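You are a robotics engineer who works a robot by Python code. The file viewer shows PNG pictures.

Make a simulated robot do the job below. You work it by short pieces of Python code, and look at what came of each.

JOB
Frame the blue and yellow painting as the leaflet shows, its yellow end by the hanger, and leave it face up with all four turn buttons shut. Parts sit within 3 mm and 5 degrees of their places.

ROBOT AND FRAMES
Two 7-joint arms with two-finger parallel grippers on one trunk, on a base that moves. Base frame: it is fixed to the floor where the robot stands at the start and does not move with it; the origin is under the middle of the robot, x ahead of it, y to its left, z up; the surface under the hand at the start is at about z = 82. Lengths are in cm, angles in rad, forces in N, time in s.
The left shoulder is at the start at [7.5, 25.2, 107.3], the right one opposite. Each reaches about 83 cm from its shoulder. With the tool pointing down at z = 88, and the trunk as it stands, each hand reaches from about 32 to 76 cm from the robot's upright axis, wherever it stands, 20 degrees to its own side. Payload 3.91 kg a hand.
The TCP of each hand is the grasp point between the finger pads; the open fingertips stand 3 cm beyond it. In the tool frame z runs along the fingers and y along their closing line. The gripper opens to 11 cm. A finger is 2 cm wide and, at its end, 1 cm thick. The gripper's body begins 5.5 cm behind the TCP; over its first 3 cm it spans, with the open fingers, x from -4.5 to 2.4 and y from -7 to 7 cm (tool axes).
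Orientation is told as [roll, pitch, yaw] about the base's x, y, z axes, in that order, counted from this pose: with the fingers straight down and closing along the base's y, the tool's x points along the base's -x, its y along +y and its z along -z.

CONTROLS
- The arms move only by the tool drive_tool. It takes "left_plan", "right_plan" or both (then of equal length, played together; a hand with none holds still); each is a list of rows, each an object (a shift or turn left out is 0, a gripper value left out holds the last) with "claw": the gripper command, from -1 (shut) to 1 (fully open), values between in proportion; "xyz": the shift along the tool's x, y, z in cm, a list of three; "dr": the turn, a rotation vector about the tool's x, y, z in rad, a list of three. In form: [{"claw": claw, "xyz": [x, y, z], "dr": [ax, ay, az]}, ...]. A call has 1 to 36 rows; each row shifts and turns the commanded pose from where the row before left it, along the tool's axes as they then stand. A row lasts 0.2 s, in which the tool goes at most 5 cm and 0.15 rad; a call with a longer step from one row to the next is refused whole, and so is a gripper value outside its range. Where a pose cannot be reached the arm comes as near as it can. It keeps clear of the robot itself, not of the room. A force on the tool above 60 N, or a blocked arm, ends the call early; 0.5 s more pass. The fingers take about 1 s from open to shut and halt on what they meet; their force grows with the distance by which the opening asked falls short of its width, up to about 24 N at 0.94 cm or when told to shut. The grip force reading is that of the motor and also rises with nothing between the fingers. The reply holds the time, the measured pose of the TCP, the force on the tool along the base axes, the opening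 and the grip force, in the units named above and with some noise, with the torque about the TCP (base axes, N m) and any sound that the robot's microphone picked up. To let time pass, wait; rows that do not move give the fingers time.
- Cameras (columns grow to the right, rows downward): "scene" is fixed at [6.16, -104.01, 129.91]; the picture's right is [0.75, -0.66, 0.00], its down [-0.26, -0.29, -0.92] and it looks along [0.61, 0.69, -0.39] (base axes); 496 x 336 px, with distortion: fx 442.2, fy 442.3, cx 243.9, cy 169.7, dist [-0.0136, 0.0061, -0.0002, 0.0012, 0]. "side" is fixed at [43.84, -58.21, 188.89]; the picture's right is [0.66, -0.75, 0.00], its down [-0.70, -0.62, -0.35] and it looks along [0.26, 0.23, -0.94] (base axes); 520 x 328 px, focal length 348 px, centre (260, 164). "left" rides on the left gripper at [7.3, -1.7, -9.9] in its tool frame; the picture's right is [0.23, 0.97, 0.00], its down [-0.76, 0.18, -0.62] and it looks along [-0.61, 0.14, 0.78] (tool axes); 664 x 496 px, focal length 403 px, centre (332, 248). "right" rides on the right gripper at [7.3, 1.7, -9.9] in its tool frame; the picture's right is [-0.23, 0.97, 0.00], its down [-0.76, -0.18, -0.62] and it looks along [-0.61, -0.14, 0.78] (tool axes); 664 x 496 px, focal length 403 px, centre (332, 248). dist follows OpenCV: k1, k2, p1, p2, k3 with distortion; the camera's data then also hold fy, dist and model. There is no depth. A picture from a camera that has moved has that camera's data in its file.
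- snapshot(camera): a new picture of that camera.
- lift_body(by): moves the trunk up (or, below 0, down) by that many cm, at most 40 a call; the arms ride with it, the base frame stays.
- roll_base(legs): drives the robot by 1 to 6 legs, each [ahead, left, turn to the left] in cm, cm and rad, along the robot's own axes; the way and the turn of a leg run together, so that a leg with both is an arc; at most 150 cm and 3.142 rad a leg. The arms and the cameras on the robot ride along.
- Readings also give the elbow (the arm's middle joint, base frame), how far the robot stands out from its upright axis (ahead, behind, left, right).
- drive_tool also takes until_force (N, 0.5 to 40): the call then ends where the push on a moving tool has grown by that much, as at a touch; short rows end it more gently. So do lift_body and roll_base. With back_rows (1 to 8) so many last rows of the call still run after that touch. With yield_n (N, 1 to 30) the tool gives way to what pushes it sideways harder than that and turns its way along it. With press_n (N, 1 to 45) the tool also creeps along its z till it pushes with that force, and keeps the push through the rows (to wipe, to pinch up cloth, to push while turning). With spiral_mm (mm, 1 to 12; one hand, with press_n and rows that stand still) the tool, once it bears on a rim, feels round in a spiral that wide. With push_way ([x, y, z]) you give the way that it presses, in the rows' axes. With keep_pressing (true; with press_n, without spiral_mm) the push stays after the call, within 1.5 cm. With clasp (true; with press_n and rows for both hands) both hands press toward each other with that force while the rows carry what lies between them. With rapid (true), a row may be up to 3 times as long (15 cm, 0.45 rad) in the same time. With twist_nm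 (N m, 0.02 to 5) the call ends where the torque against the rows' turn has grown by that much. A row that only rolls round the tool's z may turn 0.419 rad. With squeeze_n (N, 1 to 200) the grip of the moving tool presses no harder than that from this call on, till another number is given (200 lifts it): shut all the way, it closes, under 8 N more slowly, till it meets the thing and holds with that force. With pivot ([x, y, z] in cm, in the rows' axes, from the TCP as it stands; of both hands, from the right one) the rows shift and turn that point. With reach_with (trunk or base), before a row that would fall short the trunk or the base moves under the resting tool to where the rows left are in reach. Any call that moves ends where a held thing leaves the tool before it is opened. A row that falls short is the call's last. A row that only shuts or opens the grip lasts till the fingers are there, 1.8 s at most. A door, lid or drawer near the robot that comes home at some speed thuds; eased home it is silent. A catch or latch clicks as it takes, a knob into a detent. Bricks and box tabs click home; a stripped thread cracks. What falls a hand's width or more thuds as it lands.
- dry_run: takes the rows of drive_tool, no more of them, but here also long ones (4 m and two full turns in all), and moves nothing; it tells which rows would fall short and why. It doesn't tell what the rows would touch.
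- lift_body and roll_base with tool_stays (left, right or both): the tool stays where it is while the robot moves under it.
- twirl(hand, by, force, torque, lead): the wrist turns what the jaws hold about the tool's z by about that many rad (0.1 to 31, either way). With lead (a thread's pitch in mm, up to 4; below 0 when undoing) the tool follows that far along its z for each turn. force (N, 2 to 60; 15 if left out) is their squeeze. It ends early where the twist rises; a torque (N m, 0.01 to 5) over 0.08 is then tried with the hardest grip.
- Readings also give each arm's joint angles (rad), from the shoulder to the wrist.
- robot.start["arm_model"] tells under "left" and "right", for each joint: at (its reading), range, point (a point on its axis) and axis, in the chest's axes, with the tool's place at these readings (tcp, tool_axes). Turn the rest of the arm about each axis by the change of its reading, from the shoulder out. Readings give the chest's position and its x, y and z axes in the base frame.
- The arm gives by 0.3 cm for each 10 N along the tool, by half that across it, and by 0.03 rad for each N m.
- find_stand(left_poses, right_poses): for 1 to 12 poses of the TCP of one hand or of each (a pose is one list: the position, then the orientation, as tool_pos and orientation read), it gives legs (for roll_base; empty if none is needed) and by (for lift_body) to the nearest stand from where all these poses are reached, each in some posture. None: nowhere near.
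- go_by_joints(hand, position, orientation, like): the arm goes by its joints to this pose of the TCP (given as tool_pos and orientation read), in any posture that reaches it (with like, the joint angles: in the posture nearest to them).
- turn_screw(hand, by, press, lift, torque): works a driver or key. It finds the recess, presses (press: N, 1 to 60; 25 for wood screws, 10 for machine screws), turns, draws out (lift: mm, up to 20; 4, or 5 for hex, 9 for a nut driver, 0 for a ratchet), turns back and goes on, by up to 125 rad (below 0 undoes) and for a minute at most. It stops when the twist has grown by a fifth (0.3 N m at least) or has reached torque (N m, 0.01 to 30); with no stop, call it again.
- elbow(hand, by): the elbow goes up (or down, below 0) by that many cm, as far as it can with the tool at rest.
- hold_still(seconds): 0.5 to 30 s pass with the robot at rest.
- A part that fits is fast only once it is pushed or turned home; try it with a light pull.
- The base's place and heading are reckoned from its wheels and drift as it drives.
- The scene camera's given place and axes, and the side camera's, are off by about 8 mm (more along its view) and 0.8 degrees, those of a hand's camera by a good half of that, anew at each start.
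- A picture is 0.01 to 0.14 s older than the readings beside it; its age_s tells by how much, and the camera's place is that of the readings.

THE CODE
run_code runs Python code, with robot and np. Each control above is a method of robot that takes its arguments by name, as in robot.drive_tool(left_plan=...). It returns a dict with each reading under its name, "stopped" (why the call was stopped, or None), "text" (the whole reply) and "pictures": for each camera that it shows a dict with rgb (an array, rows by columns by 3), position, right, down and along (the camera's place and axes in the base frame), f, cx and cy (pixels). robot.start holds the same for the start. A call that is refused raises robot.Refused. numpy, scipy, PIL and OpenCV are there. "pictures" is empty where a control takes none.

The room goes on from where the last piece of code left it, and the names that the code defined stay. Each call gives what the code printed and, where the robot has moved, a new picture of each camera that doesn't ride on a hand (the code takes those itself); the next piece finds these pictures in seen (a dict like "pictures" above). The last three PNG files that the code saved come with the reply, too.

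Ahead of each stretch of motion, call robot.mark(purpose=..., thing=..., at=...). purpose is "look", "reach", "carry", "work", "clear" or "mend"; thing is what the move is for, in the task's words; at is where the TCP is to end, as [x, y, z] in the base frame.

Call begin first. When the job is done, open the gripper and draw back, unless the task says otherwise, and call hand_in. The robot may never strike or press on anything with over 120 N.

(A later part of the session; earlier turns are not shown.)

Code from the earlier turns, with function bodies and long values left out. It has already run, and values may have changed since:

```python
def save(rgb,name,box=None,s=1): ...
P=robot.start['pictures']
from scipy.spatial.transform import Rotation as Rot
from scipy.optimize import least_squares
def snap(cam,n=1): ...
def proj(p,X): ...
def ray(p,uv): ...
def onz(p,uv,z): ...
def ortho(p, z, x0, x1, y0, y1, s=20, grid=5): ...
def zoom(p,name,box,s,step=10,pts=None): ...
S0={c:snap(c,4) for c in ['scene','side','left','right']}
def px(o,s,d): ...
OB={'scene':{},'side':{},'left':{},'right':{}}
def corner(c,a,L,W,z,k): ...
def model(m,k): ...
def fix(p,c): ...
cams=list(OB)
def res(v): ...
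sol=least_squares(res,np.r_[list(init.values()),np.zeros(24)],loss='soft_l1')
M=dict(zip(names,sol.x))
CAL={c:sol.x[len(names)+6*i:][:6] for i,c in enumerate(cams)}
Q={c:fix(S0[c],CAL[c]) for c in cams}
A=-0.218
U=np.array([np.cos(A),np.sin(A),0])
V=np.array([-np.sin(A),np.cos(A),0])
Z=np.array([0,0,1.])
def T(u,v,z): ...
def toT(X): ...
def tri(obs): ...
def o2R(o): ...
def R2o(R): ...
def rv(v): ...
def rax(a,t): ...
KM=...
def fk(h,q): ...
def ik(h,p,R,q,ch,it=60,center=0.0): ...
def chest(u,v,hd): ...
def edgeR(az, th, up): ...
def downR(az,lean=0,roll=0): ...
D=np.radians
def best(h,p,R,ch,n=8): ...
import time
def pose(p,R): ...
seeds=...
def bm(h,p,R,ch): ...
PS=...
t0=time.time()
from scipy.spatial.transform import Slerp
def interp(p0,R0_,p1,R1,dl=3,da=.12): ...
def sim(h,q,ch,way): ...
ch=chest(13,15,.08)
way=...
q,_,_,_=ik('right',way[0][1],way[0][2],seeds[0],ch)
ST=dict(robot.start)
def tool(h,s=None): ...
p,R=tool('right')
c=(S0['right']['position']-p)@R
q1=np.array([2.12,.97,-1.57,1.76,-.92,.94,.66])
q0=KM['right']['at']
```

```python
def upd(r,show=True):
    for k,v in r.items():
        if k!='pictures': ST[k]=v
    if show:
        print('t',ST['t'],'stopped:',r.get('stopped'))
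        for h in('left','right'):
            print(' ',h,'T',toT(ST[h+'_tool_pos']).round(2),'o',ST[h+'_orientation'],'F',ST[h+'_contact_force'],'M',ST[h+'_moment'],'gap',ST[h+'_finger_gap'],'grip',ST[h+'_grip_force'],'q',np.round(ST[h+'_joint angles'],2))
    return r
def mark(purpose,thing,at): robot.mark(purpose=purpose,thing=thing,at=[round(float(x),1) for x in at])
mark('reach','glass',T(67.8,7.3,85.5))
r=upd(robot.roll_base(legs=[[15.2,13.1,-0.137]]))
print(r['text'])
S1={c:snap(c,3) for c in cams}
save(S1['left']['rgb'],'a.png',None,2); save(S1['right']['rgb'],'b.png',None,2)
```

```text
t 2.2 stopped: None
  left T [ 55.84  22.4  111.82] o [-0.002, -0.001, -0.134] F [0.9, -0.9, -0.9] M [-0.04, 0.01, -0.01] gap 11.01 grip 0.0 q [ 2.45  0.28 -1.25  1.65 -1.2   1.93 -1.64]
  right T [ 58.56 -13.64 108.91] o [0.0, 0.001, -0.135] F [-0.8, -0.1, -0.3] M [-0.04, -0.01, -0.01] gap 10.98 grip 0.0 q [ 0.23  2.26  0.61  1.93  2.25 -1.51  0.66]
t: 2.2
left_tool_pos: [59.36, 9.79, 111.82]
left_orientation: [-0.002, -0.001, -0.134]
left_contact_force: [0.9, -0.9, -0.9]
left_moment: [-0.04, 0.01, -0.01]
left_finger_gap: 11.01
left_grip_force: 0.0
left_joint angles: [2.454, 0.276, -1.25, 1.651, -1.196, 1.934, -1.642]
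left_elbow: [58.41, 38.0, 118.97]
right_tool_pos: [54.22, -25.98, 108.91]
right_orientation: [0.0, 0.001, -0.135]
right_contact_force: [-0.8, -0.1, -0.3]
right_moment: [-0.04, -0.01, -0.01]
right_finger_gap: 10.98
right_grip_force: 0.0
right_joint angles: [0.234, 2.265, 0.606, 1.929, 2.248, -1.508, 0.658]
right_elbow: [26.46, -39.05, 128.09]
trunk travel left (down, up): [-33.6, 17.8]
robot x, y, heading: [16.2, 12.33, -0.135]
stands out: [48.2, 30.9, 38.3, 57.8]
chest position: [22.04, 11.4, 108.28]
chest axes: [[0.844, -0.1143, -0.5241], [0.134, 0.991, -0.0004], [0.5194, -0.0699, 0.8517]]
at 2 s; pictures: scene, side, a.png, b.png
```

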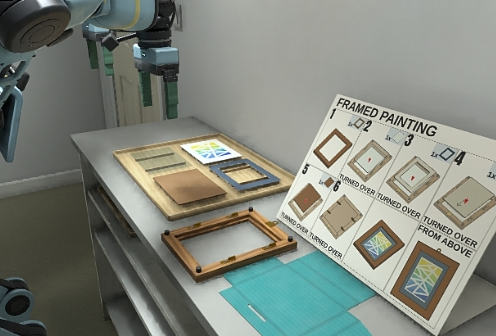

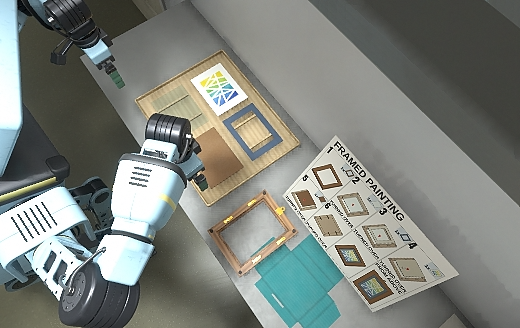

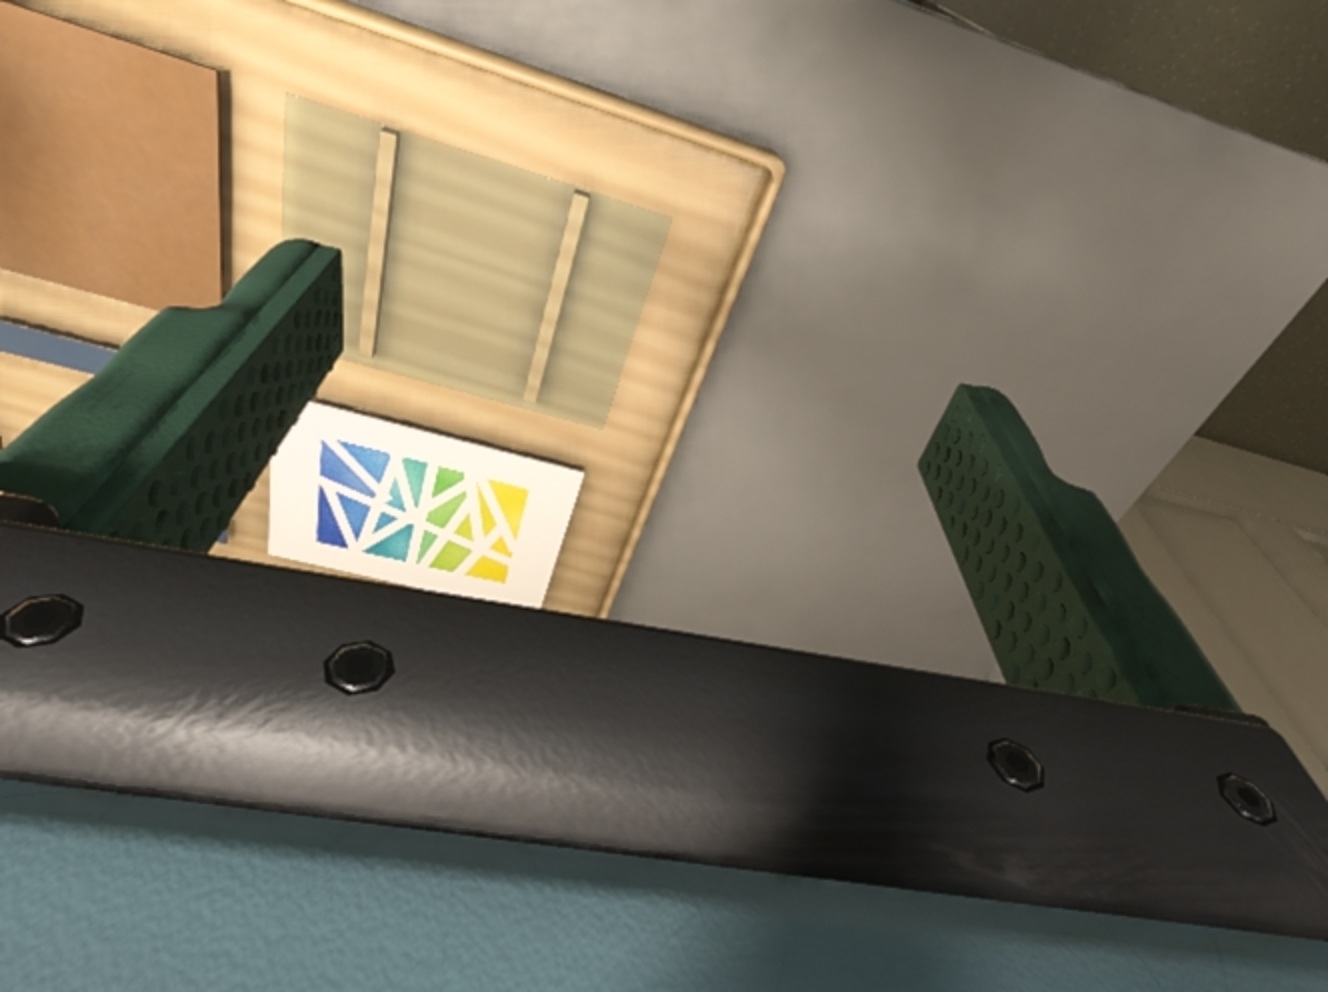

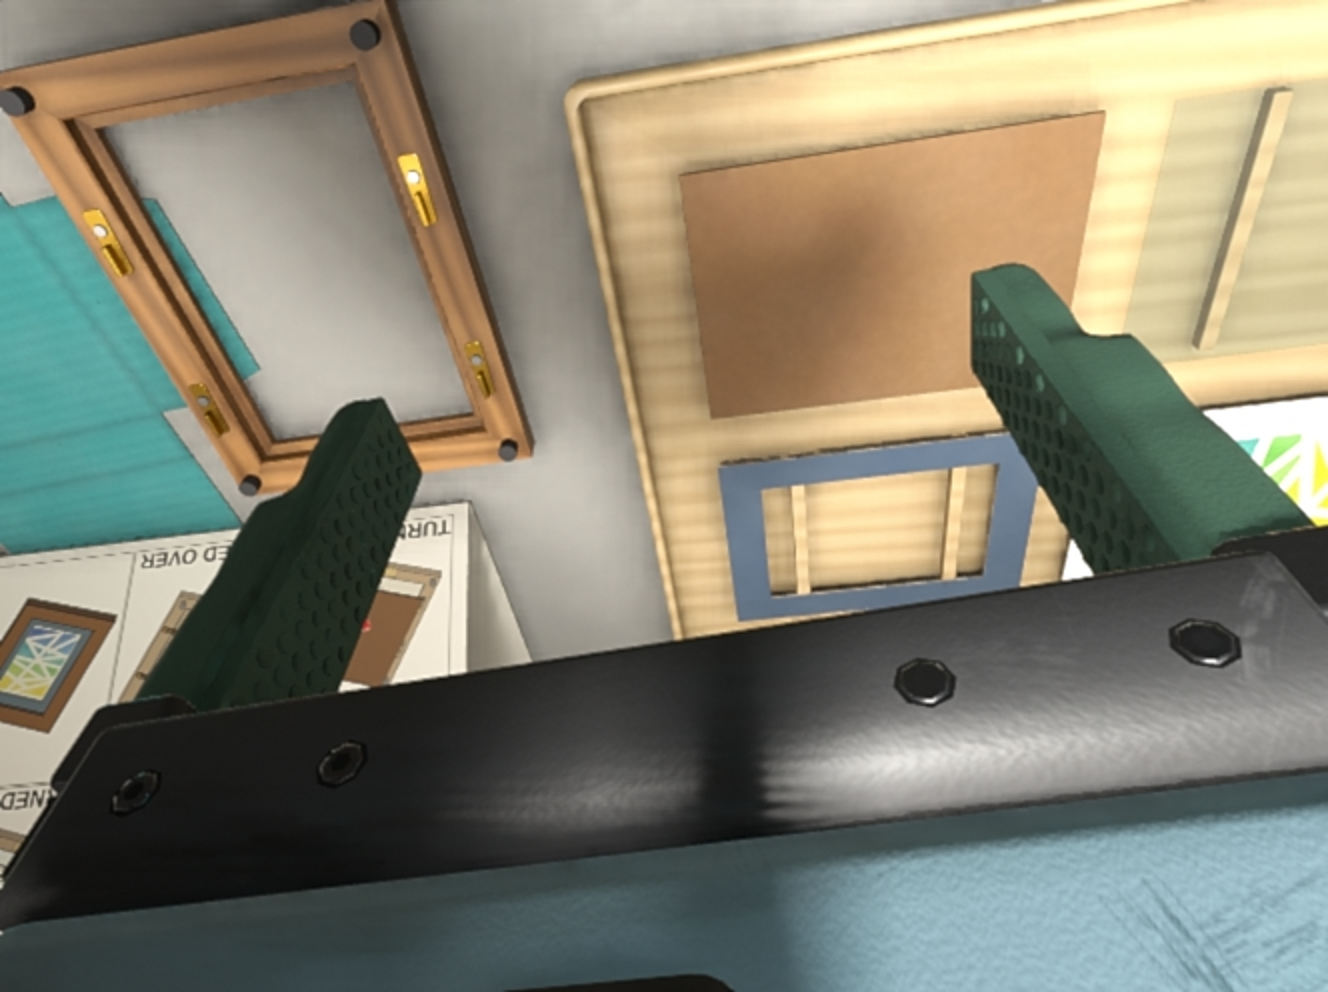

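```python
VIEWS=[(c,S0[c],OB[c],0) for c in cams]
VIEWS.append(('left',S1['left'],px((0,0),2,{'bNL':(218,71),'gNR':(286,93),'gNL':(672,216),'gFL':(604,428),'pNL':(584,470),'pFR':(268,554)}),1))
VIEWS.append(('right',S1['right'],px((0,0),2,{'bNR':(680,176),'bNL':(1105,112),'bFR':(711,418),'mNR':(719,466),'mFR':(738,622),'gNR':(1174,100),'kNR':(12,102),'kNL':(364,35),'kFL':(507,452),'kFR':(248,487),'fFL':(532,454),'rNR':(63,121),'rNL':(356,64),'rFL':(487,431),'rFR':(263,459)}),1))
FO={'right':[(486,137.2),(486,184.5),(191.4,199),(211,237)],'left':[(479,192.5),(459.5,232),(170.2,124.8),(171.5,175.5)]}
CT={}
for h in FO:
    ps=[];Rs=[]
    for S,s in((S0,robot.start),(S1,ST)):
        p,R=tool(h,s); ps.append((S[h]['position']-p)@R); Rs.append(R.T@np.stack([S[h]['right'],S[h]['down'],S[h]['along']],1))
    print(h,ps); Rm=Rot.from_matrix(Rs).mean().as_matrix()
    CT[h]=dict(position=np.array([7.3,1.7 if h=='right' else -1.7,-9.9]),right=Rm[:,0],down=Rm[:,1],along=Rm[:,2],f=402.8,cx=332,cy=248)
EXTRA=[]
def BA():
    global M,CAL,Q,sol
    ini=dict(M); ini.setdefault('tz',3); ini.setdefault('tw',1); [ini.setdefault(k,0) for k in('ox','oy','oa')]
    nm=list(ini); N=len(nm); hv=[i for i,v in enumerate(VIEWS) if v[0] in FO]
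    def camq(v,m,i):
        c,p,ob,stand=VIEWS[i]; q=fix(p,v[N+6*cams.index(c):][:6])
        if c in FO:
            q=fix(q,v[N+24+6*hv.index(i):][:6])
            if stand==0:
                Rz=rv([0,0,m['oa']]); q['position']=Rz@q['position']+[m['ox'],m['oy'],0]
                for k in('right','down','along'): q[k]=Rz@q[k]
        return q
    def res(v):
        m=dict(zip(nm,v)); out=[]
        for i,(c,p,ob,stand) in enumerate(VIEWS):
            q=camq(v,m,i); out+=list(((proj(q,np.array([model(m,k) for k in ob]))-np.array(list(ob.values())))/0.4).ravel())
        for i,c in enumerate(cams):
            cc=v[N+6*i:][:6]; s=1 if c in('scene','side') else .55
            out+=list(cc[:3]/(np.array([.6,.6,.8])*s))+list(cc[3:]/(0.010*s))
            if c in FO: out+=list(((proj(fix(CT[c],cc),np.array([(a*m['tw'],b*5.5,m['tz']) for a,b in[(1,1),(-1,1),(1,-1),(-1,-1)]]))-FO[c])/1.2).ravel())
        out+=list((v[N+24:].reshape(-1,6)/np.array([.08]*3+[.0015]*3)).ravel())
        out+=[m['ox']/.4,m['oy']/.4,m['oa']/.006,(m['tz']-3)/.1,(m['tw']-1)/.06]+[f(m) for f in EXTRA]
        return np.array(out)
    sol=least_squares(res,np.r_[list(ini.values()),np.concatenate([CAL[c] for c in cams]),np.zeros(6*len(hv))],loss='soft_l1',x_scale='jac',max_nfev=30)
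    M=dict(zip(nm,sol.x)); sd=np.sqrt(np.diag(np.linalg.inv(sol.jac.T@sol.jac)))
    print(' | '.join('%s %.3f(%.3f)'%x for x in zip(nm,sol.x,sd)))
    CAL={c:sol.x[N+6*i:][:6] for i,c in enumerate(cams)}; Q={c:fix(S0[c],CAL[c]) for c in cams}; print(CAL)
    for i,(c,p,ob,stand) in enumerate(VIEWS):
        q=camq(sol.x,M,i); print(c,{k:(proj(q,model(M,k))-uv).round(1) for k,uv in ob.items() if np.abs(proj(q,model(M,k))-uv).max()>0.7})
    for t in 'gmpbf': print(t,toT([M[t+'x'],M[t+'y'],M[t+'z']]),round(M[t+'a']-A,4))
BA()
zoom(S1['right'],'a.png',(170,60,280,240),7)
zoom(S1['right'],'b.png',(20,50,150,255),6)
```

```text
right [array([ 7.378,  1.597, -9.947]), array([ 7.24 ,  1.591, -9.943])]
left [array([ 7.264, -1.796, -9.719]), array([ 7.252, -1.694, -9.664])]
L 17.822(0.077) | W 12.657(0.065) | bx 65.434(0.136) | by -19.269(0.095) | ba -0.218(0.003) | bz 83.038(0.209) | mx 81.107(0.206) | my -22.725(0.123) | ma -0.214(0.004) | mz 82.897(0.225) | px 85.420(0.232) | py -2.888(0.133) | pa -0.213(0.004) | pz 83.051(0.237) | gx 69.859(0.159) | gy 0.873(0.112) | ga -0.218(0.003) | gz 82.994(0.208) | fx 56.111(0.130) | fy -45.386(0.161) | fa -0.201(0.003) | fz 83.045(0.206) | uz 81.697(0.216) | kz 83.854(0.204) | lz 82.334(0.212) | fL 21.789(0.114) | fW 16.826(0.093) | kL 19.886(0.101) | kW 14.828(0.083) | rL 17.860(0.094) | rW 12.872(0.073) | oL 16.544(0.101) | oW 11.661(0.092) | tz 3.009(0.095) | tw 0.942(0.019) | ox 0.094(0.130) | oy 0.019(0.151) | oa 0.002(0.002)
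{'scene': array([0.375, 0.119, 0.535, 0.01 , 0.015, 0.008]), 'side': array([ 0.372, -0.03 , -0.059, -0.   ,  0.003, -0.002]), 'left': array([ 0.188,  0.207,  0.197,  0.004, -0.002,  0.   ]), 'right': array([-0.218, -0.038, -0.447,  0.001,  0.004,  0.   ])}
scene {'mNL': array([-0.8,  0.4]), 'mFR': array([0.9, 0.2]), 'rFL': array([-0.7, -0.3])}
side {}
left {}
right {'lFL': array([0.7, 0.1]), 'oNR': array([-0.8, -0.1])}
left {}
right {'mNR': array([-0.7,  0.8]), 'rNR': array([-0.2, -0.7]), 'rFR': array([-0.4,  1.3])}
g [68.017 15.961 82.994] 0.0004
m [84.102 -4.646 82.897] 0.0036
p [84.023 15.654 83.051] 0.0051
b [68.053 -4.661 83.038] 0.0002
f [ 64.599 -32.176  83.045] 0.0167
at 2 s; pictures: a.png, b.png
```

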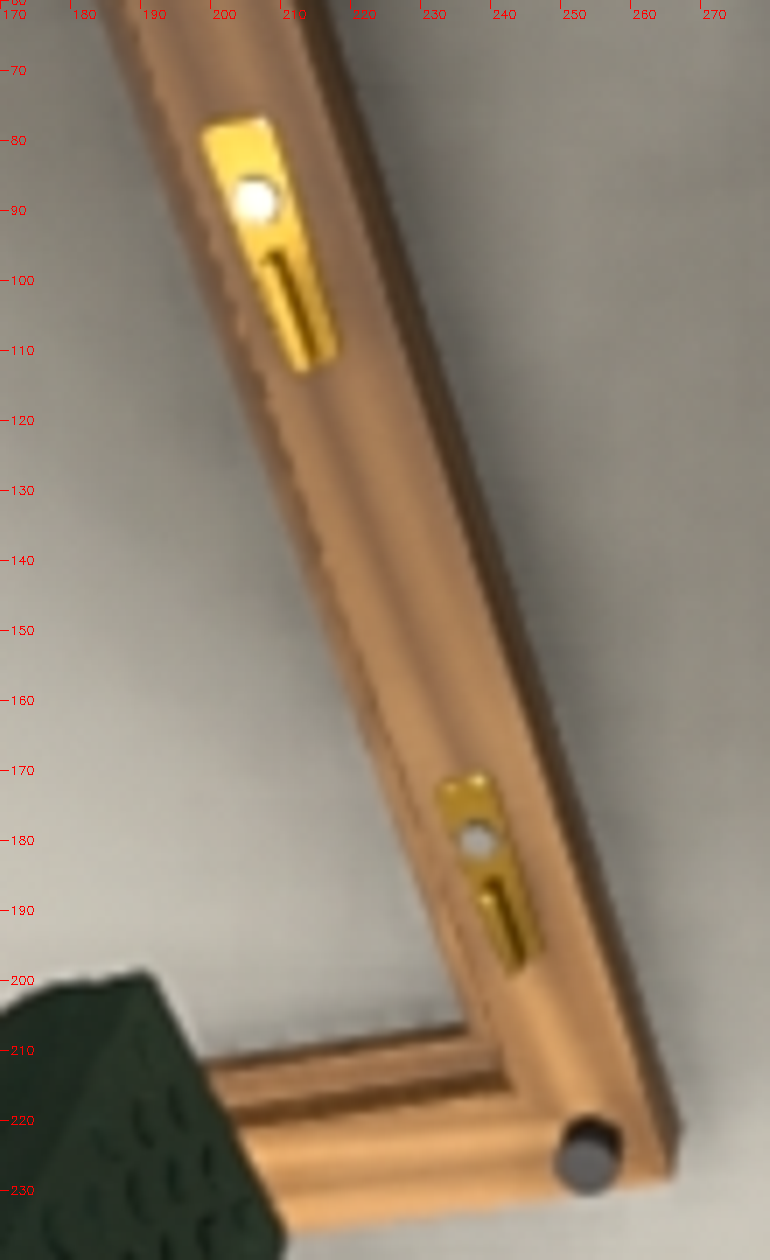

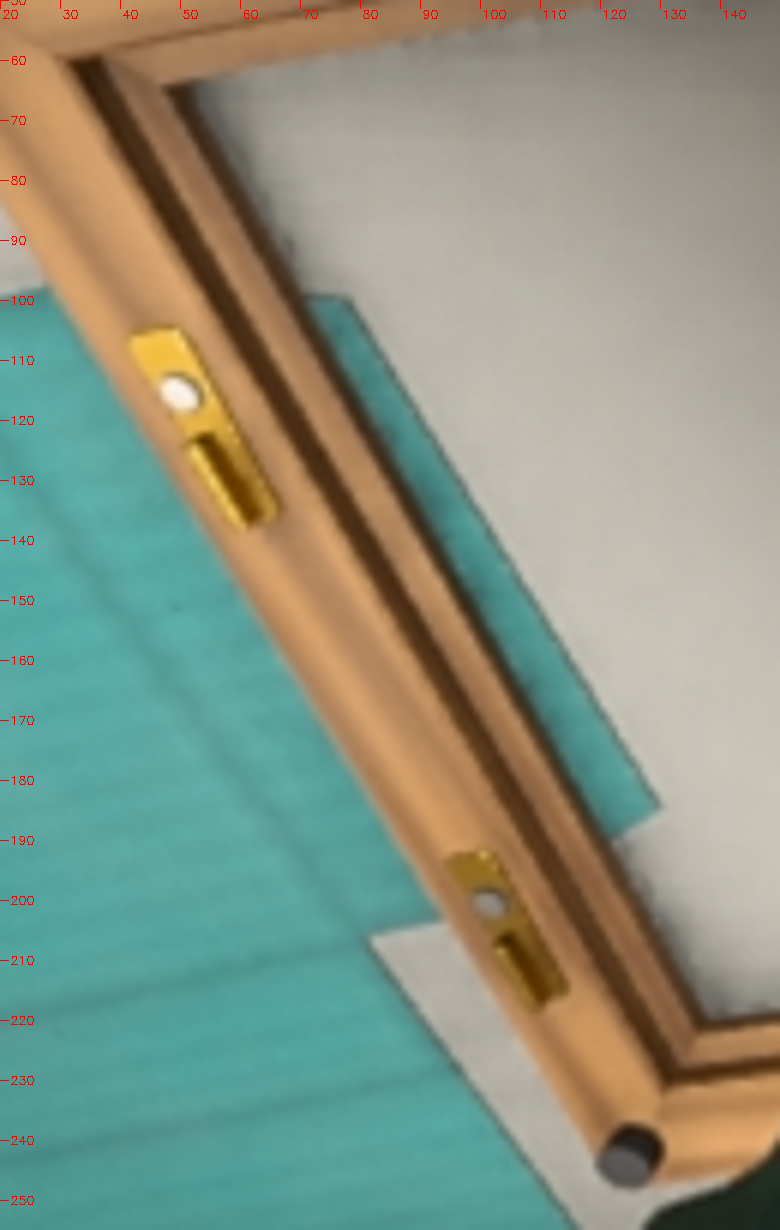

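```python
from scipy.interpolate import PchipInterpolator, CubicSpline
from scipy.spatial.transform import RotationSpline
def rows_from(h,poses,start=None):
    p,R=start or tool(h); out=[]
    for x in poses:
        row={'xyz':[float(a) for a in R.T@(x[0]-p)],'dr':[float(a) for a in Rot.from_matrix(R.T@x[1]).as_rotvec()]}
        if len(x)>2 and x[2] is not None: row['claw']=float(np.clip(x[2]/5.5-1,-1,1))
        out.append(row); p,R=x[0],x[1]
    return out
def path(h,way,n=None,vl=3.6,va=.135,start=None,ease=.3):
    """smooth path through the way points (p,R[,gap]); a gap is ordered from the start of its stretch"""
    p,R=start or tool(h); W=[(p,R)]+list(way)
    c=[max(np.linalg.norm(b[0]-a[0])/vl,Rot.from_matrix(a[1].T@b[1]).magnitude()/va,1e-3) for a,b in zip(W,W[1:])]
    s=np.r_[0,np.cumsum(c)]; fp=PchipInterpolator(s,toT(np.array([w[0] for w in W]))); fr=Slerp(s,Rot.from_matrix([w[1] for w in W]))
    def make(n):
        t=(np.arange(n)+.5)/n; e=min(ease,2.5/n); w=np.minimum(1,np.minimum(t,1-t)/e*.8+.2) if ease else np.ones(n)
        ss=np.minimum(np.cumsum(w)/w.sum()*s[-1],s[-1]); out=[]
        for x in ss:
            k=min(len(way)-1,max(0,np.searchsorted(s,x-1e-9)-1)); out.append((T(*fp(x)),fr(x).as_matrix(),way[k][2] if len(way[k])>2 else None))
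        return out
    if n: return make(n)
    n=max(1,int(s[-1]))
    while True:
        o=make(n); rr=rows_from(h,o,(p,R))
        if max(np.linalg.norm(r['xyz']) for r in rr)<=min(4.9,vl*1.25) and max(np.linalg.norm(r['dr']) for r in rr)<=min(.149,va*1.1): return o
        n+=1
def drive(L=None,Rr=None,dry=False,show=True,**kw):
    a={}
    if L: a['left_plan']=rows_from('left',L)
    if Rr: a['right_plan']=rows_from('right',Rr)
    if L and Rr:
        n=max(len(L),len(Rr))
        for k in a: a[k]+=[{'xyz':[0,0,0]}]*(n-len(a[k]))
    if dry: r=robot.dry_run(**a); print(r['text']); return r
    return upd(robot.drive_tool(**a,**kw),show)
for k in (2,6,7,10,12):
    print(k,end=': '); drive(Rr=[(w[1],w[2]) for w in way[:k]],dry=True)
drive(L=[(T(68,24.7,87),downR(0))],dry=True)
```

```text
2: every row is in reach
6: every row is in reach
7: right hand would fall short: row 7 (row 7: joint 1, 2 at its end (1 is at the shoulder); short by 2.6 cm and 0.087 rad; another posture of the arm reaches the last pose; with reach_with the robot looks for a place from which the rows are in reach)
10: right hand would fall short: row 7, 8, 9, 10 (row 7: joint 1, 2 at its end (1 is at the shoulder); short by 2.6 cm and 0.087 rad; another posture of the arm reaches the last pose; with reach_with the robot looks for a place from which the rows are in reach)
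12: right hand would fall short: row 7, 8, 9, 10, 11, 12 (row 7: joint 1, 2 at its end (1 is at the shoulder); short by 2.6 cm and 0.087 rad; another posture of the arm reaches the last pose; with reach_with the robot looks for a place from which the rows are in reach)
every row is in reach
at 2 s; pictures: scene, side
```

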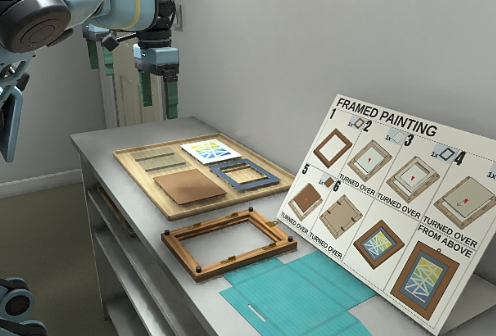

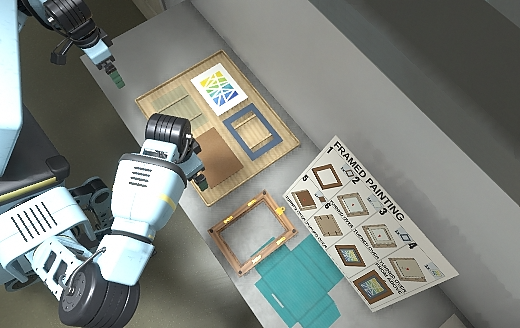

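```python
def lowpad(E,az,th,up,d,g):
    """pose whose lower pad carries the edge point E, d from the finger tip, with the jaws g apart"""
    R=edgeR(az,th,up); return (E+(d-3)*R[:,2]+g/2*up*R[:,1],R,g)
def yawed(R,psi,up): return R@rv([0,psi*up,0])
w=[(T(68,3,92),edgeR(D(90),D(37),1)),(T(68,7.3,86.6),edgeR(D(90),D(37),1)),(T(68,7.3,90),edgeR(D(90),D(23),1)),(T(68,5,96),edgeR(D(90),D(23),1)),(T(56,-32,94),edgeR(0,D(23),1)),(T(55,-32,87),edgeR(0,D(15),1)),(T(54,-32,86),edgeR(0,D(45),1)),(T(52,-32,91),edgeR(0,D(48),1))]
drive(Rr=w,dry=True)
for psi in(0,-10,-20,-30):
    R=yawed(edgeR(D(90),D(38),1),D(psi),1); print(psi,toT(R[:,2]),end=' ')
    drive(Rr=w+[(T(84,7,86.6),R)],dry=True)
```

```text
every row is in reach
0 [ 0.     0.788 -0.616] right hand would fall short: row 9 (row 9: joint 1, 2 at its end (1 is at the shoulder); short by 2.5 cm and 0.07 rad; another posture of the arm reaches the last pose; with reach_with the robot looks for a place from which the rows are in reach)
-10 [ 0.174  0.776 -0.606] right hand would fall short: row 9 (row 9: joint 1, 2 at its end (1 is at the shoulder); short by 0.4 cm and 0.017 rad; another posture of the arm reaches the last pose; with reach_with the robot looks for a place from which the rows are in reach)
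-20 [ 0.342  0.74  -0.579] every row is in reach
-30 [ 0.5    0.682 -0.533] every row is in reach
at 2 s; pictures: scene, side
```

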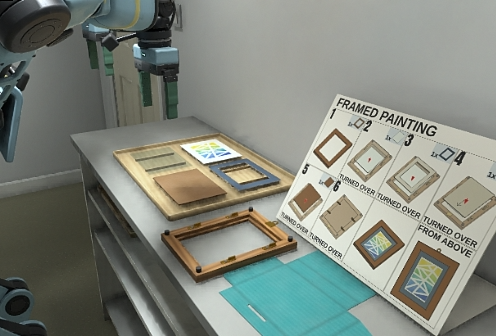

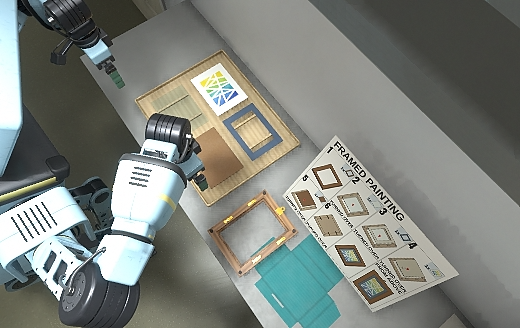

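```python
SL,SW=17.8,12.7
ZF=82.2
gu,gv=68.02,15.96
def edge_pt(cu,cv,al,zf): return T(cu,cv+SL/2-SL*np.cos(al),zf+SL*np.sin(al))
E=edge_pt(gu,gv,D(8.4),ZF)
p,R,g=lowpad(E-V,D(90),D(37),1,1.9-4,3.0)
Lw=[(T(gu,gv+8.75,87.2),downR(0),0)]
Lp=path('left',Lw); Rp=path('right',[(p,R,g)]); n=max(len(Lp),len(Rp))
mark('reach','glass',p)
r=drive(path('left',Lw,n),path('right',[(p,R,g)],n)); print(toT(p),R2o(R))
S2={c:snap(c,2) for c in ('left','right')}
def cal(c,p): return fix(p,CAL[c])
def allpts(ts='gmpb'): return np.array([model(M,t+k) for t in ts for k in('NL','NR','FL','FR')])
def showcam(c,p,name,X=None,box=(0,0,664,400),s=2):
    q=cal(c,p); pts=None
    if X is not None: X=X[(X-q['position'])@q['along']>1]; pts=proj(q,X)
    zoom(p,name,box,s,50 if s<4 else 10,pts)
showcam('left',S2['left'],'a.png',allpts()); showcam('right',S2['right'],'b.png',allpts())
```

```text
t 4.4 stopped: None
  left T [68.11 24.86 87.3 ] o [-0.002, 0.0, -0.217] F [1.2, 0.3, 0.3] M [0.01, 0.02, 0.03] gap 0.01 grip 18.9 q [ 2.18  0.28 -1.68  1.44 -1.51  1.48 -2.07]
  right T [67.9   3.15 88.81] o [0.92, 0.002, -0.216] F [-0.2, 0.1, 0.6] M [-0.03, 0.02, -0.02] gap 3.0 grip 0.1 q [-0.78  2.23  1.03  1.74  2.64 -0.68  0.23]
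[68.02   3.081 89.067] [ 0.925  0.    -0.218]
at 4 s; pictures: scene, side, a.png, b.png
```

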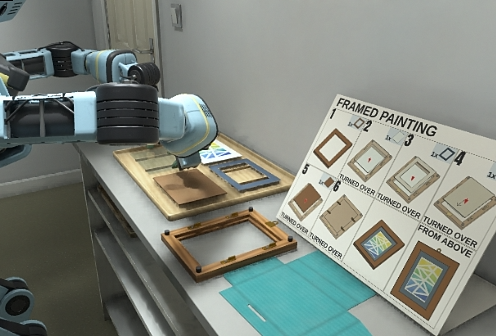

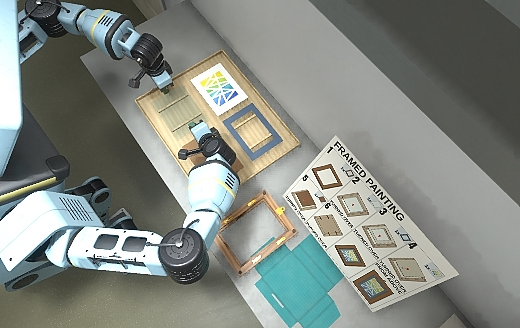

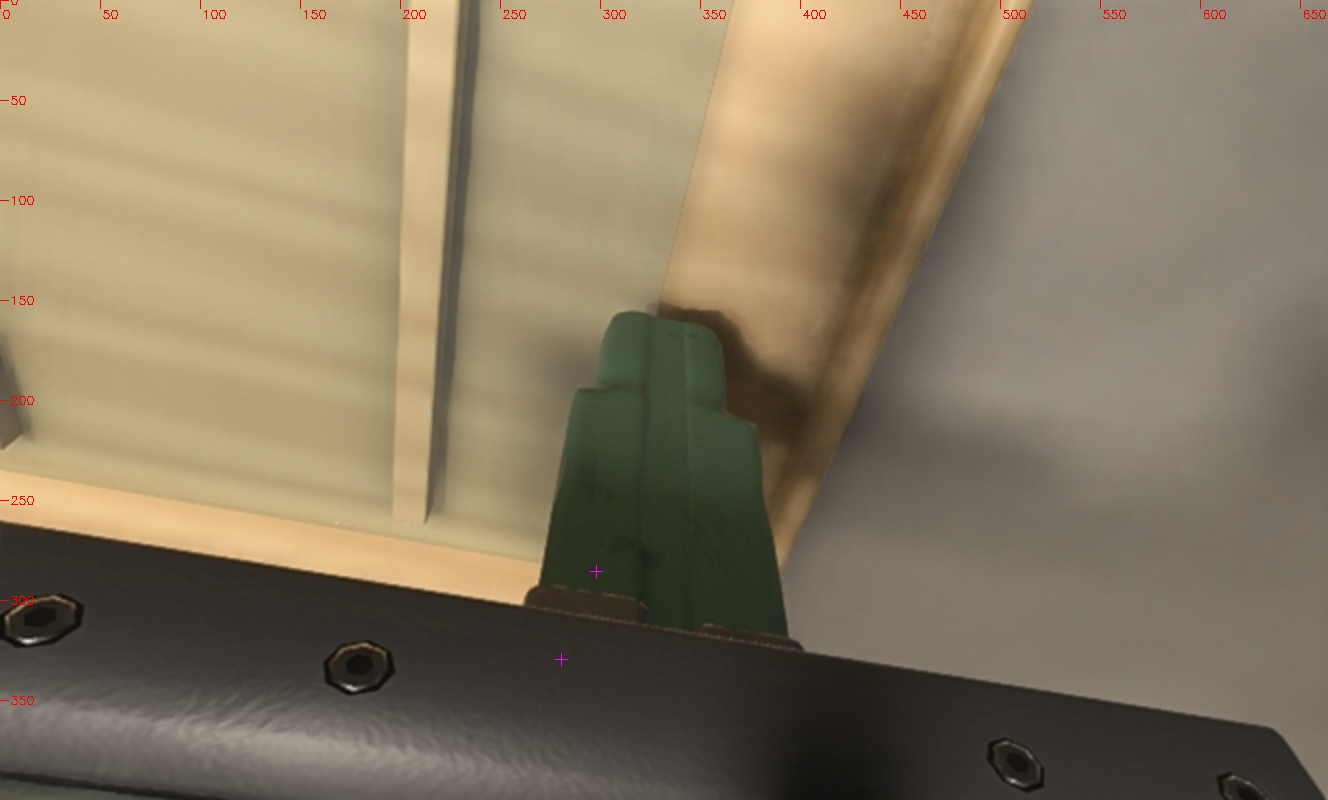

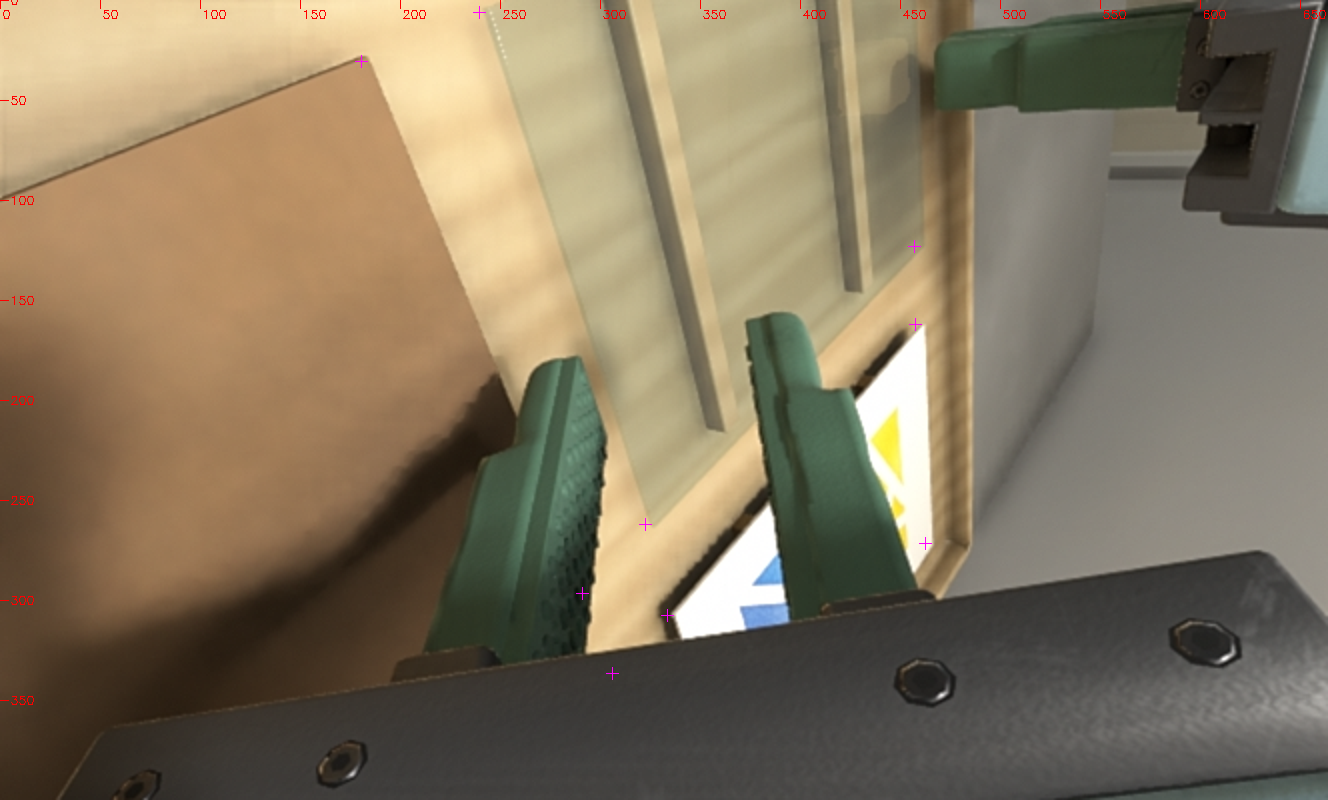

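```python
def toolfromcam(h,p):
    Rc=np.stack([p['right'],p['down'],p['along']],1); c=CT[h]; R=Rc@np.stack([c['right'],c['down'],c['along']],1).T
    R=Rot.from_matrix(R).as_matrix(); return p['position']-R@c['position'],R
for h in FO:
    for i in range(3):
        a,B=toolfromcam(h,snap(h)); print(h,toT(a),R2o(B))
VIEWS.append(('right',S2['right'],px((0,0),2,{'gFR':(654,523),'gFL':(922,246),'pNL':(924,323),'pFL':(933,543),'pNR':(675,615),'bNL':(370,58),'gNR':(490,8)}),1))
BA()
for uv in[(366,0),(331,142)]: print(toT(onz(cal('left',S2['left']),uv,M['gz'])))
```

```text
right [67.92   2.918 88.89 ] [ 0.922  0.002 -0.217]
right [67.92   2.918 88.89 ] [ 0.922  0.002 -0.217]
right [67.92   2.918 88.89 ] [ 0.922  0.002 -0.217]
left [68.022 24.913 87.164] [-0.003  0.003 -0.216]
left [68.022 24.913 87.164] [-0.003  0.003 -0.216]
left [68.022 24.913 87.164] [-0.003  0.003 -0.216]
L 17.772(0.059) | W 12.634(0.051) | bx 65.376(0.091) | by -19.267(0.077) | ba -0.218(0.003) | bz 83.186(0.138) | mx 80.994(0.151) | my -22.726(0.097) | ma -0.215(0.004) | mz 83.074(0.159) | px 85.265(0.154) | py -2.952(0.099) | pa -0.213(0.003) | pz 83.282(0.145) | gx 69.800(0.103) | gy 0.826(0.089) | ga -0.219(0.003) | gz 83.171(0.134) | fx 56.054(0.106) | fy -45.323(0.126) | fa -0.202(0.002) | fz 83.207(0.153) | uz 81.858(0.163) | kz 84.015(0.152) | lz 82.501(0.159) | fL 21.742(0.095) | fW 16.805(0.076) | kL 19.844(0.082) | kW 14.808(0.068) | rL 17.824(0.078) | rW 12.855(0.060) | oL 16.511(0.088) | oW 11.645(0.086) | tz 2.958(0.090) | tw 0.942(0.020) | ox 0.108(0.122) | oy 0.049(0.152) | oa 0.002(0.002)
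{'scene': array([0.266, 0.055, 0.67 , 0.011, 0.015, 0.008]), 'side': array([ 0.336, -0.06 ,  0.018, -0.001,  0.002, -0.002]), 'left': array([ 0.224,  0.241,  0.157,  0.004, -0.005,  0.001]), 'right': array([-0.181,  0.006, -0.501,  0.002,  0.002, -0.   ])}
scene {'mNL': array([-0.8,  0.4]), 'mFR': array([0.9, 0.3]), 'rFL': array([-0.7, -0.3])}
side {}
left {}
right {'lFL': array([0.8, 0.1]), 'oNR': array([-0.8, -0.1])}
left {}
right {'mNR': array([-0.8,  0.8]), 'rNR': array([-0.1, -0.7]), 'rFR': array([-0.4,  1.3])}
right {}
g [67.969 15.903 83.171] -0.0009
m [83.992 -4.671 83.074] 0.0028
p [83.885 15.559 83.282] 0.0048
b [67.996 -4.672 83.186] -0.0004
f [ 64.53  -32.127  83.207] 0.0162
[62.315 24.782 83.171]
[66.876 24.765 83.171]
at 4 s; pictures: none, as the robot has not moved
```

```python
gu,gv=67.97,15.9
Rl=downR(0)
Lp=[(T(gu,24.6,86.85),Rl,0),(T(gu,24.5,86.5),Rl,0)]+[(T(gu,24.5,z),Rl,0) for z in np.arange(86.3,85.3,-.1)]
mark('work','glass',T(gu,24.5,85.75))
r=drive(Lp,until_force=4); print(r['text'][-600:])
S3={c:snap(c,2) for c in ('left','right')}
showcam('left',S3['left'],'a.png',allpts()); showcam('right',S3['right'],'b.png',allpts())
```

```text
t 6.6 stopped: stopped in row 9 (left hand): the force on the tool changed by as much as was asked; the commanded pose now lies on the row's line, as far along as the tool got
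  left T [67.9  24.49 86.  ] o [0.006, -0.003, -0.216] F [0.3, 0.8, 1.7] M [0.03, -0.01, -0.05] gap 0.01 grip 18.3 q [ 2.15  0.27 -1.69  1.44 -1.53  1.47 -2.06]
  right T [67.85  3.11 88.79] o [0.92, 0.002, -0.218] F [0.0, 0.6, -0.4] M [0.02, 0.0, -0.01] gap 3.0 grip 0.1 q [-0.78  2.23  1.03  1.74  2.64 -0.68  0.23]
grip_force: 0.1
right_joint angles: [-0.782, 2.229, 1.03, 1.745, 2.641, -0.677, 0.23]
right_elbow: [38.75, -41.63, 111.33]
left joints allow a turn about the tool's z of: [0.873, -5.061]
trunk travel left (down, up): [-33.6, 17.8]
robot x, y, heading: [16.22, 12.35, -0.135]
stands out: [60.1, 30.9, 38.0, 57.8]
chest position: [22.02, 11.38, 108.28]
chest axes: [[0.8442, -0.1144, -0.5238], [0.1342, 0.991, 0.0], [0.519, -0.0703, 0.8519]]
stopped in row 9 (left hand): the force on the tool changed by as much as was asked; the commanded pose now lies on the row's line, as far along as the tool got
at 7 s; pictures: scene, side, a.png, b.png
```

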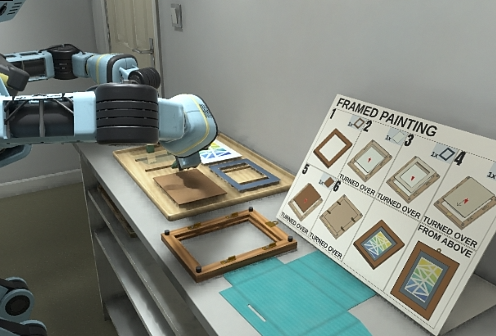

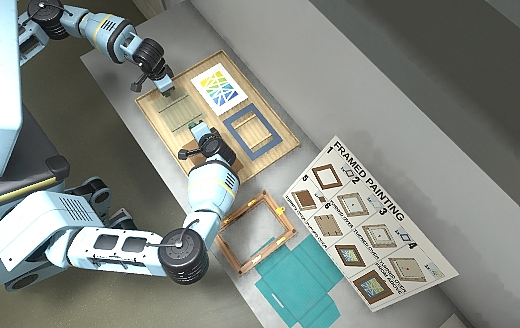

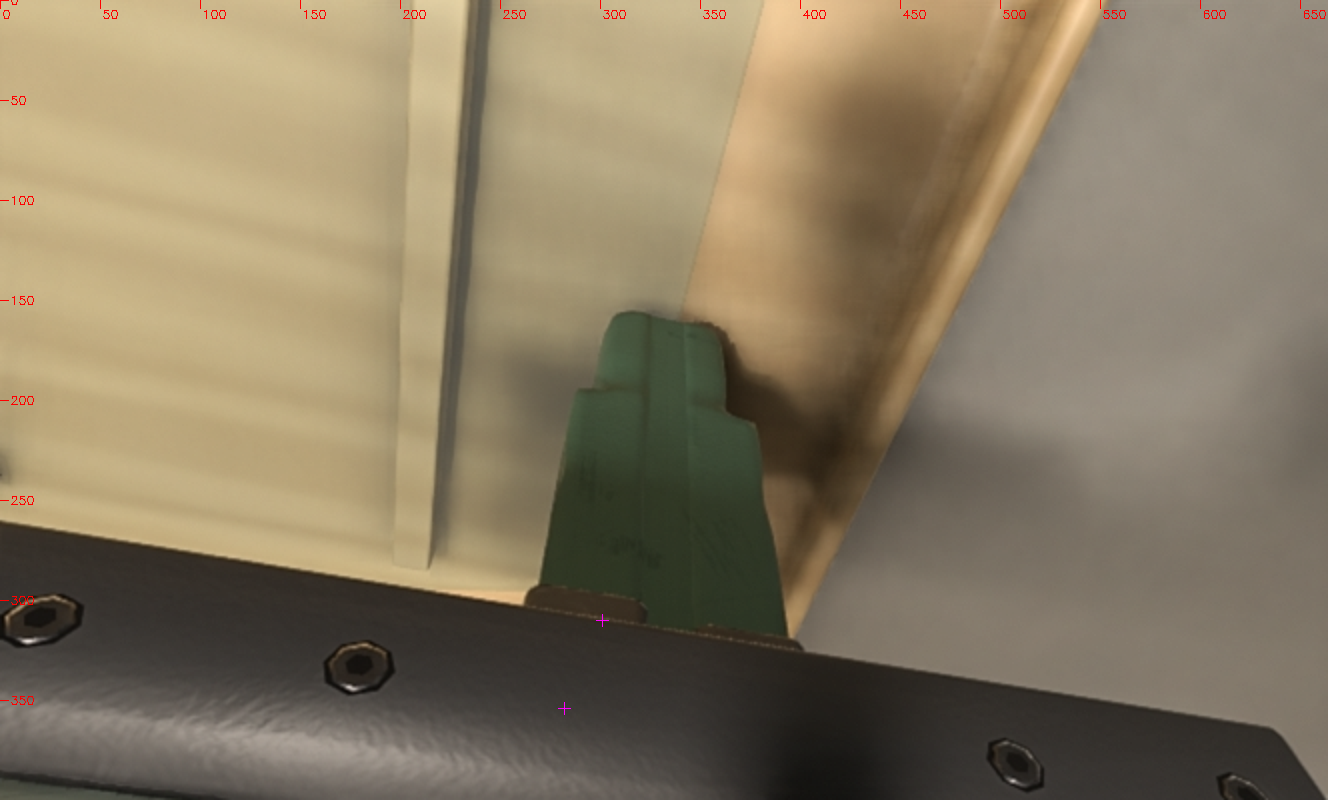

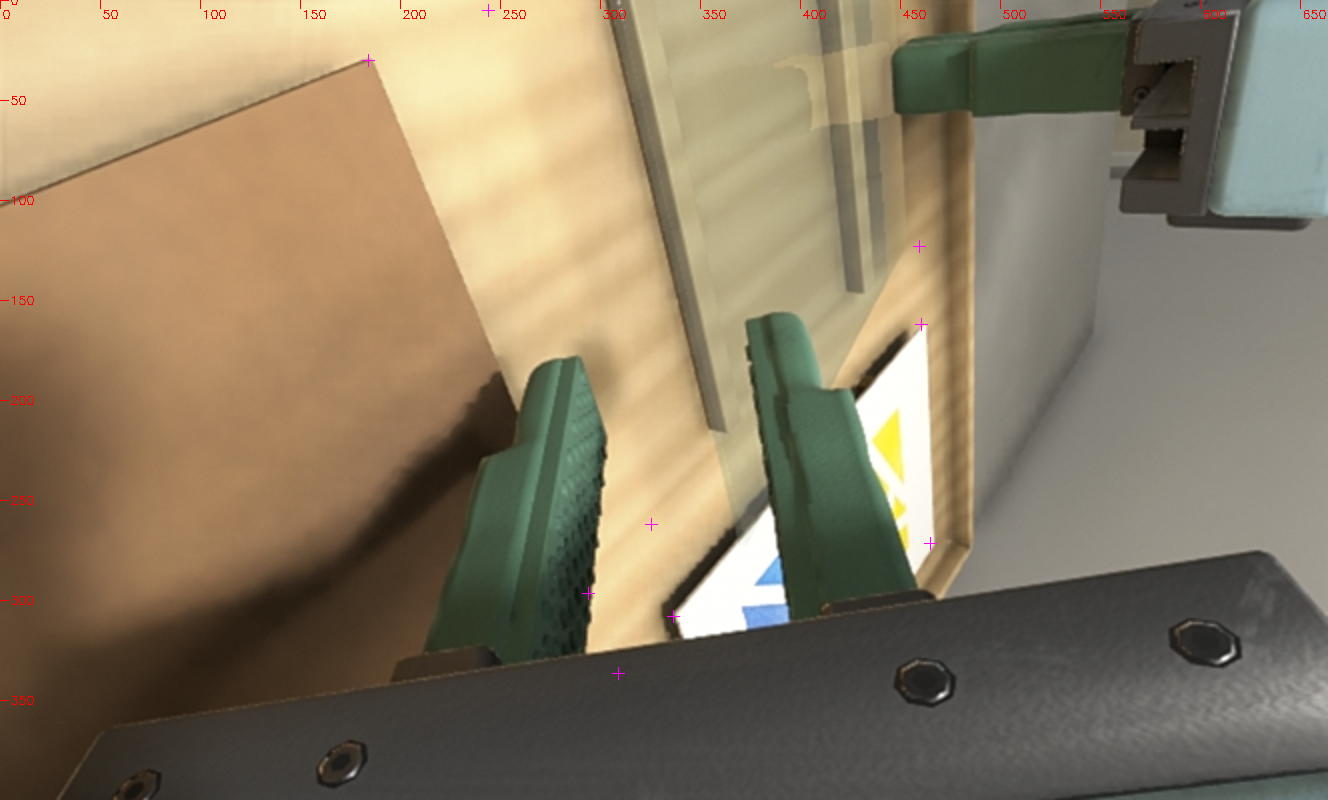

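```python
def onplane(p,uv,n,c):
    d=ray(p,uv); return p['position']+d*(c-p['position']@n)/(d@n)
q=cal('right',S3['right'])
for uv in[(308,5),(365,245)]: print(toT(onplane(q,uv,V,7.2)))
print(toT(onplane(q,(452,123),V,24.8)))
zoom(S3['right'],'a.png',(290,0,480,280),4)
zoom(seen['scene'],'b.png',(110,110,240,210),8)
```

```text
[61.996  7.2   86.06 ]
[72.313  7.2   86.118]
[74.335 24.8   82.524]
at 7 s; pictures: a.png, b.png
```

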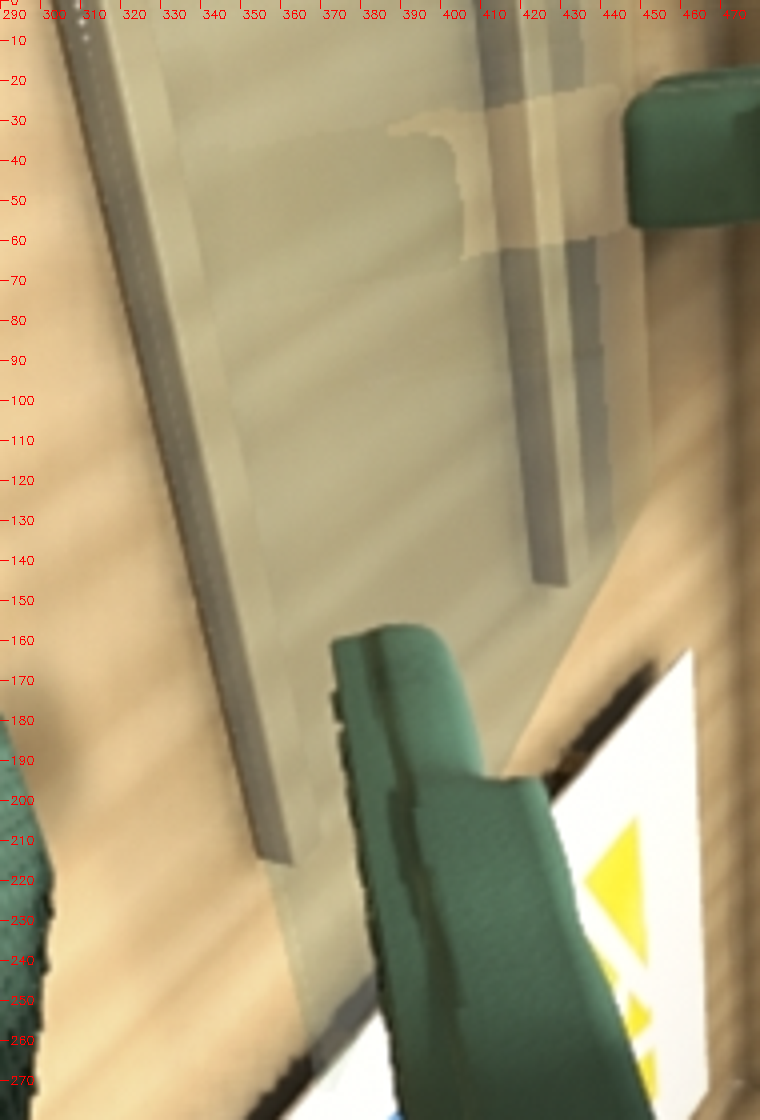

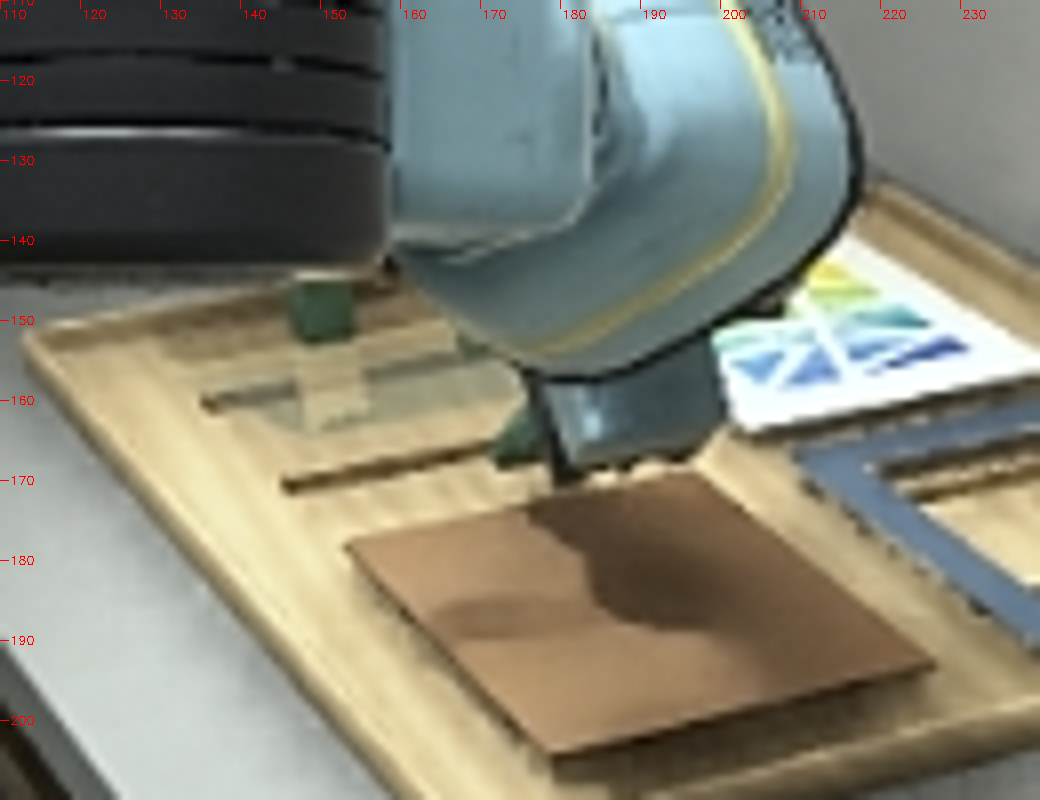

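```python
ZF=82.33
E=edge_pt(gu,gv,D(11.5),ZF); print(toT(E))
w=[lowpad(E-0.9*Z,D(90),D(35),1,0.3,3.0),lowpad(E-0.3*Z,D(90),D(34),1,1.85,3.0)]
mark('reach','glass',w[-1][0])
r=drive(Rr=path('right',w,vl=1.2)); print(toT(w[-1][0]))
S4={c:snap(c,2) for c in ('right',)}
showcam('right',S4['right'],'b.png',np.array([E+U*k for k in(-6.35,-3,-1,6.35)]))
```

```text
[67.97   7.357 85.879]
t 7.8 stopped: None
  left T [67.91 24.49 85.95] o [0.004, -0.003, -0.216] F [0.3, 0.2, 1.4] M [-0.03, 0.0, -0.05] gap 0.01 grip 18.6 q [ 2.16  0.27 -1.69  1.44 -1.53  1.47 -2.05]
  right T [68.09  7.18 87.54] o [0.977, 0.0, -0.215] F [-0.8, 0.0, -0.6] M [-0.01, -0.01, -0.01] gap 3.0 grip 0.0 q [-0.9   2.3   1.13  1.73  2.64 -0.61  0.23]
[67.97   7.243 87.465]
at 8 s; pictures: scene, side, b.png
```

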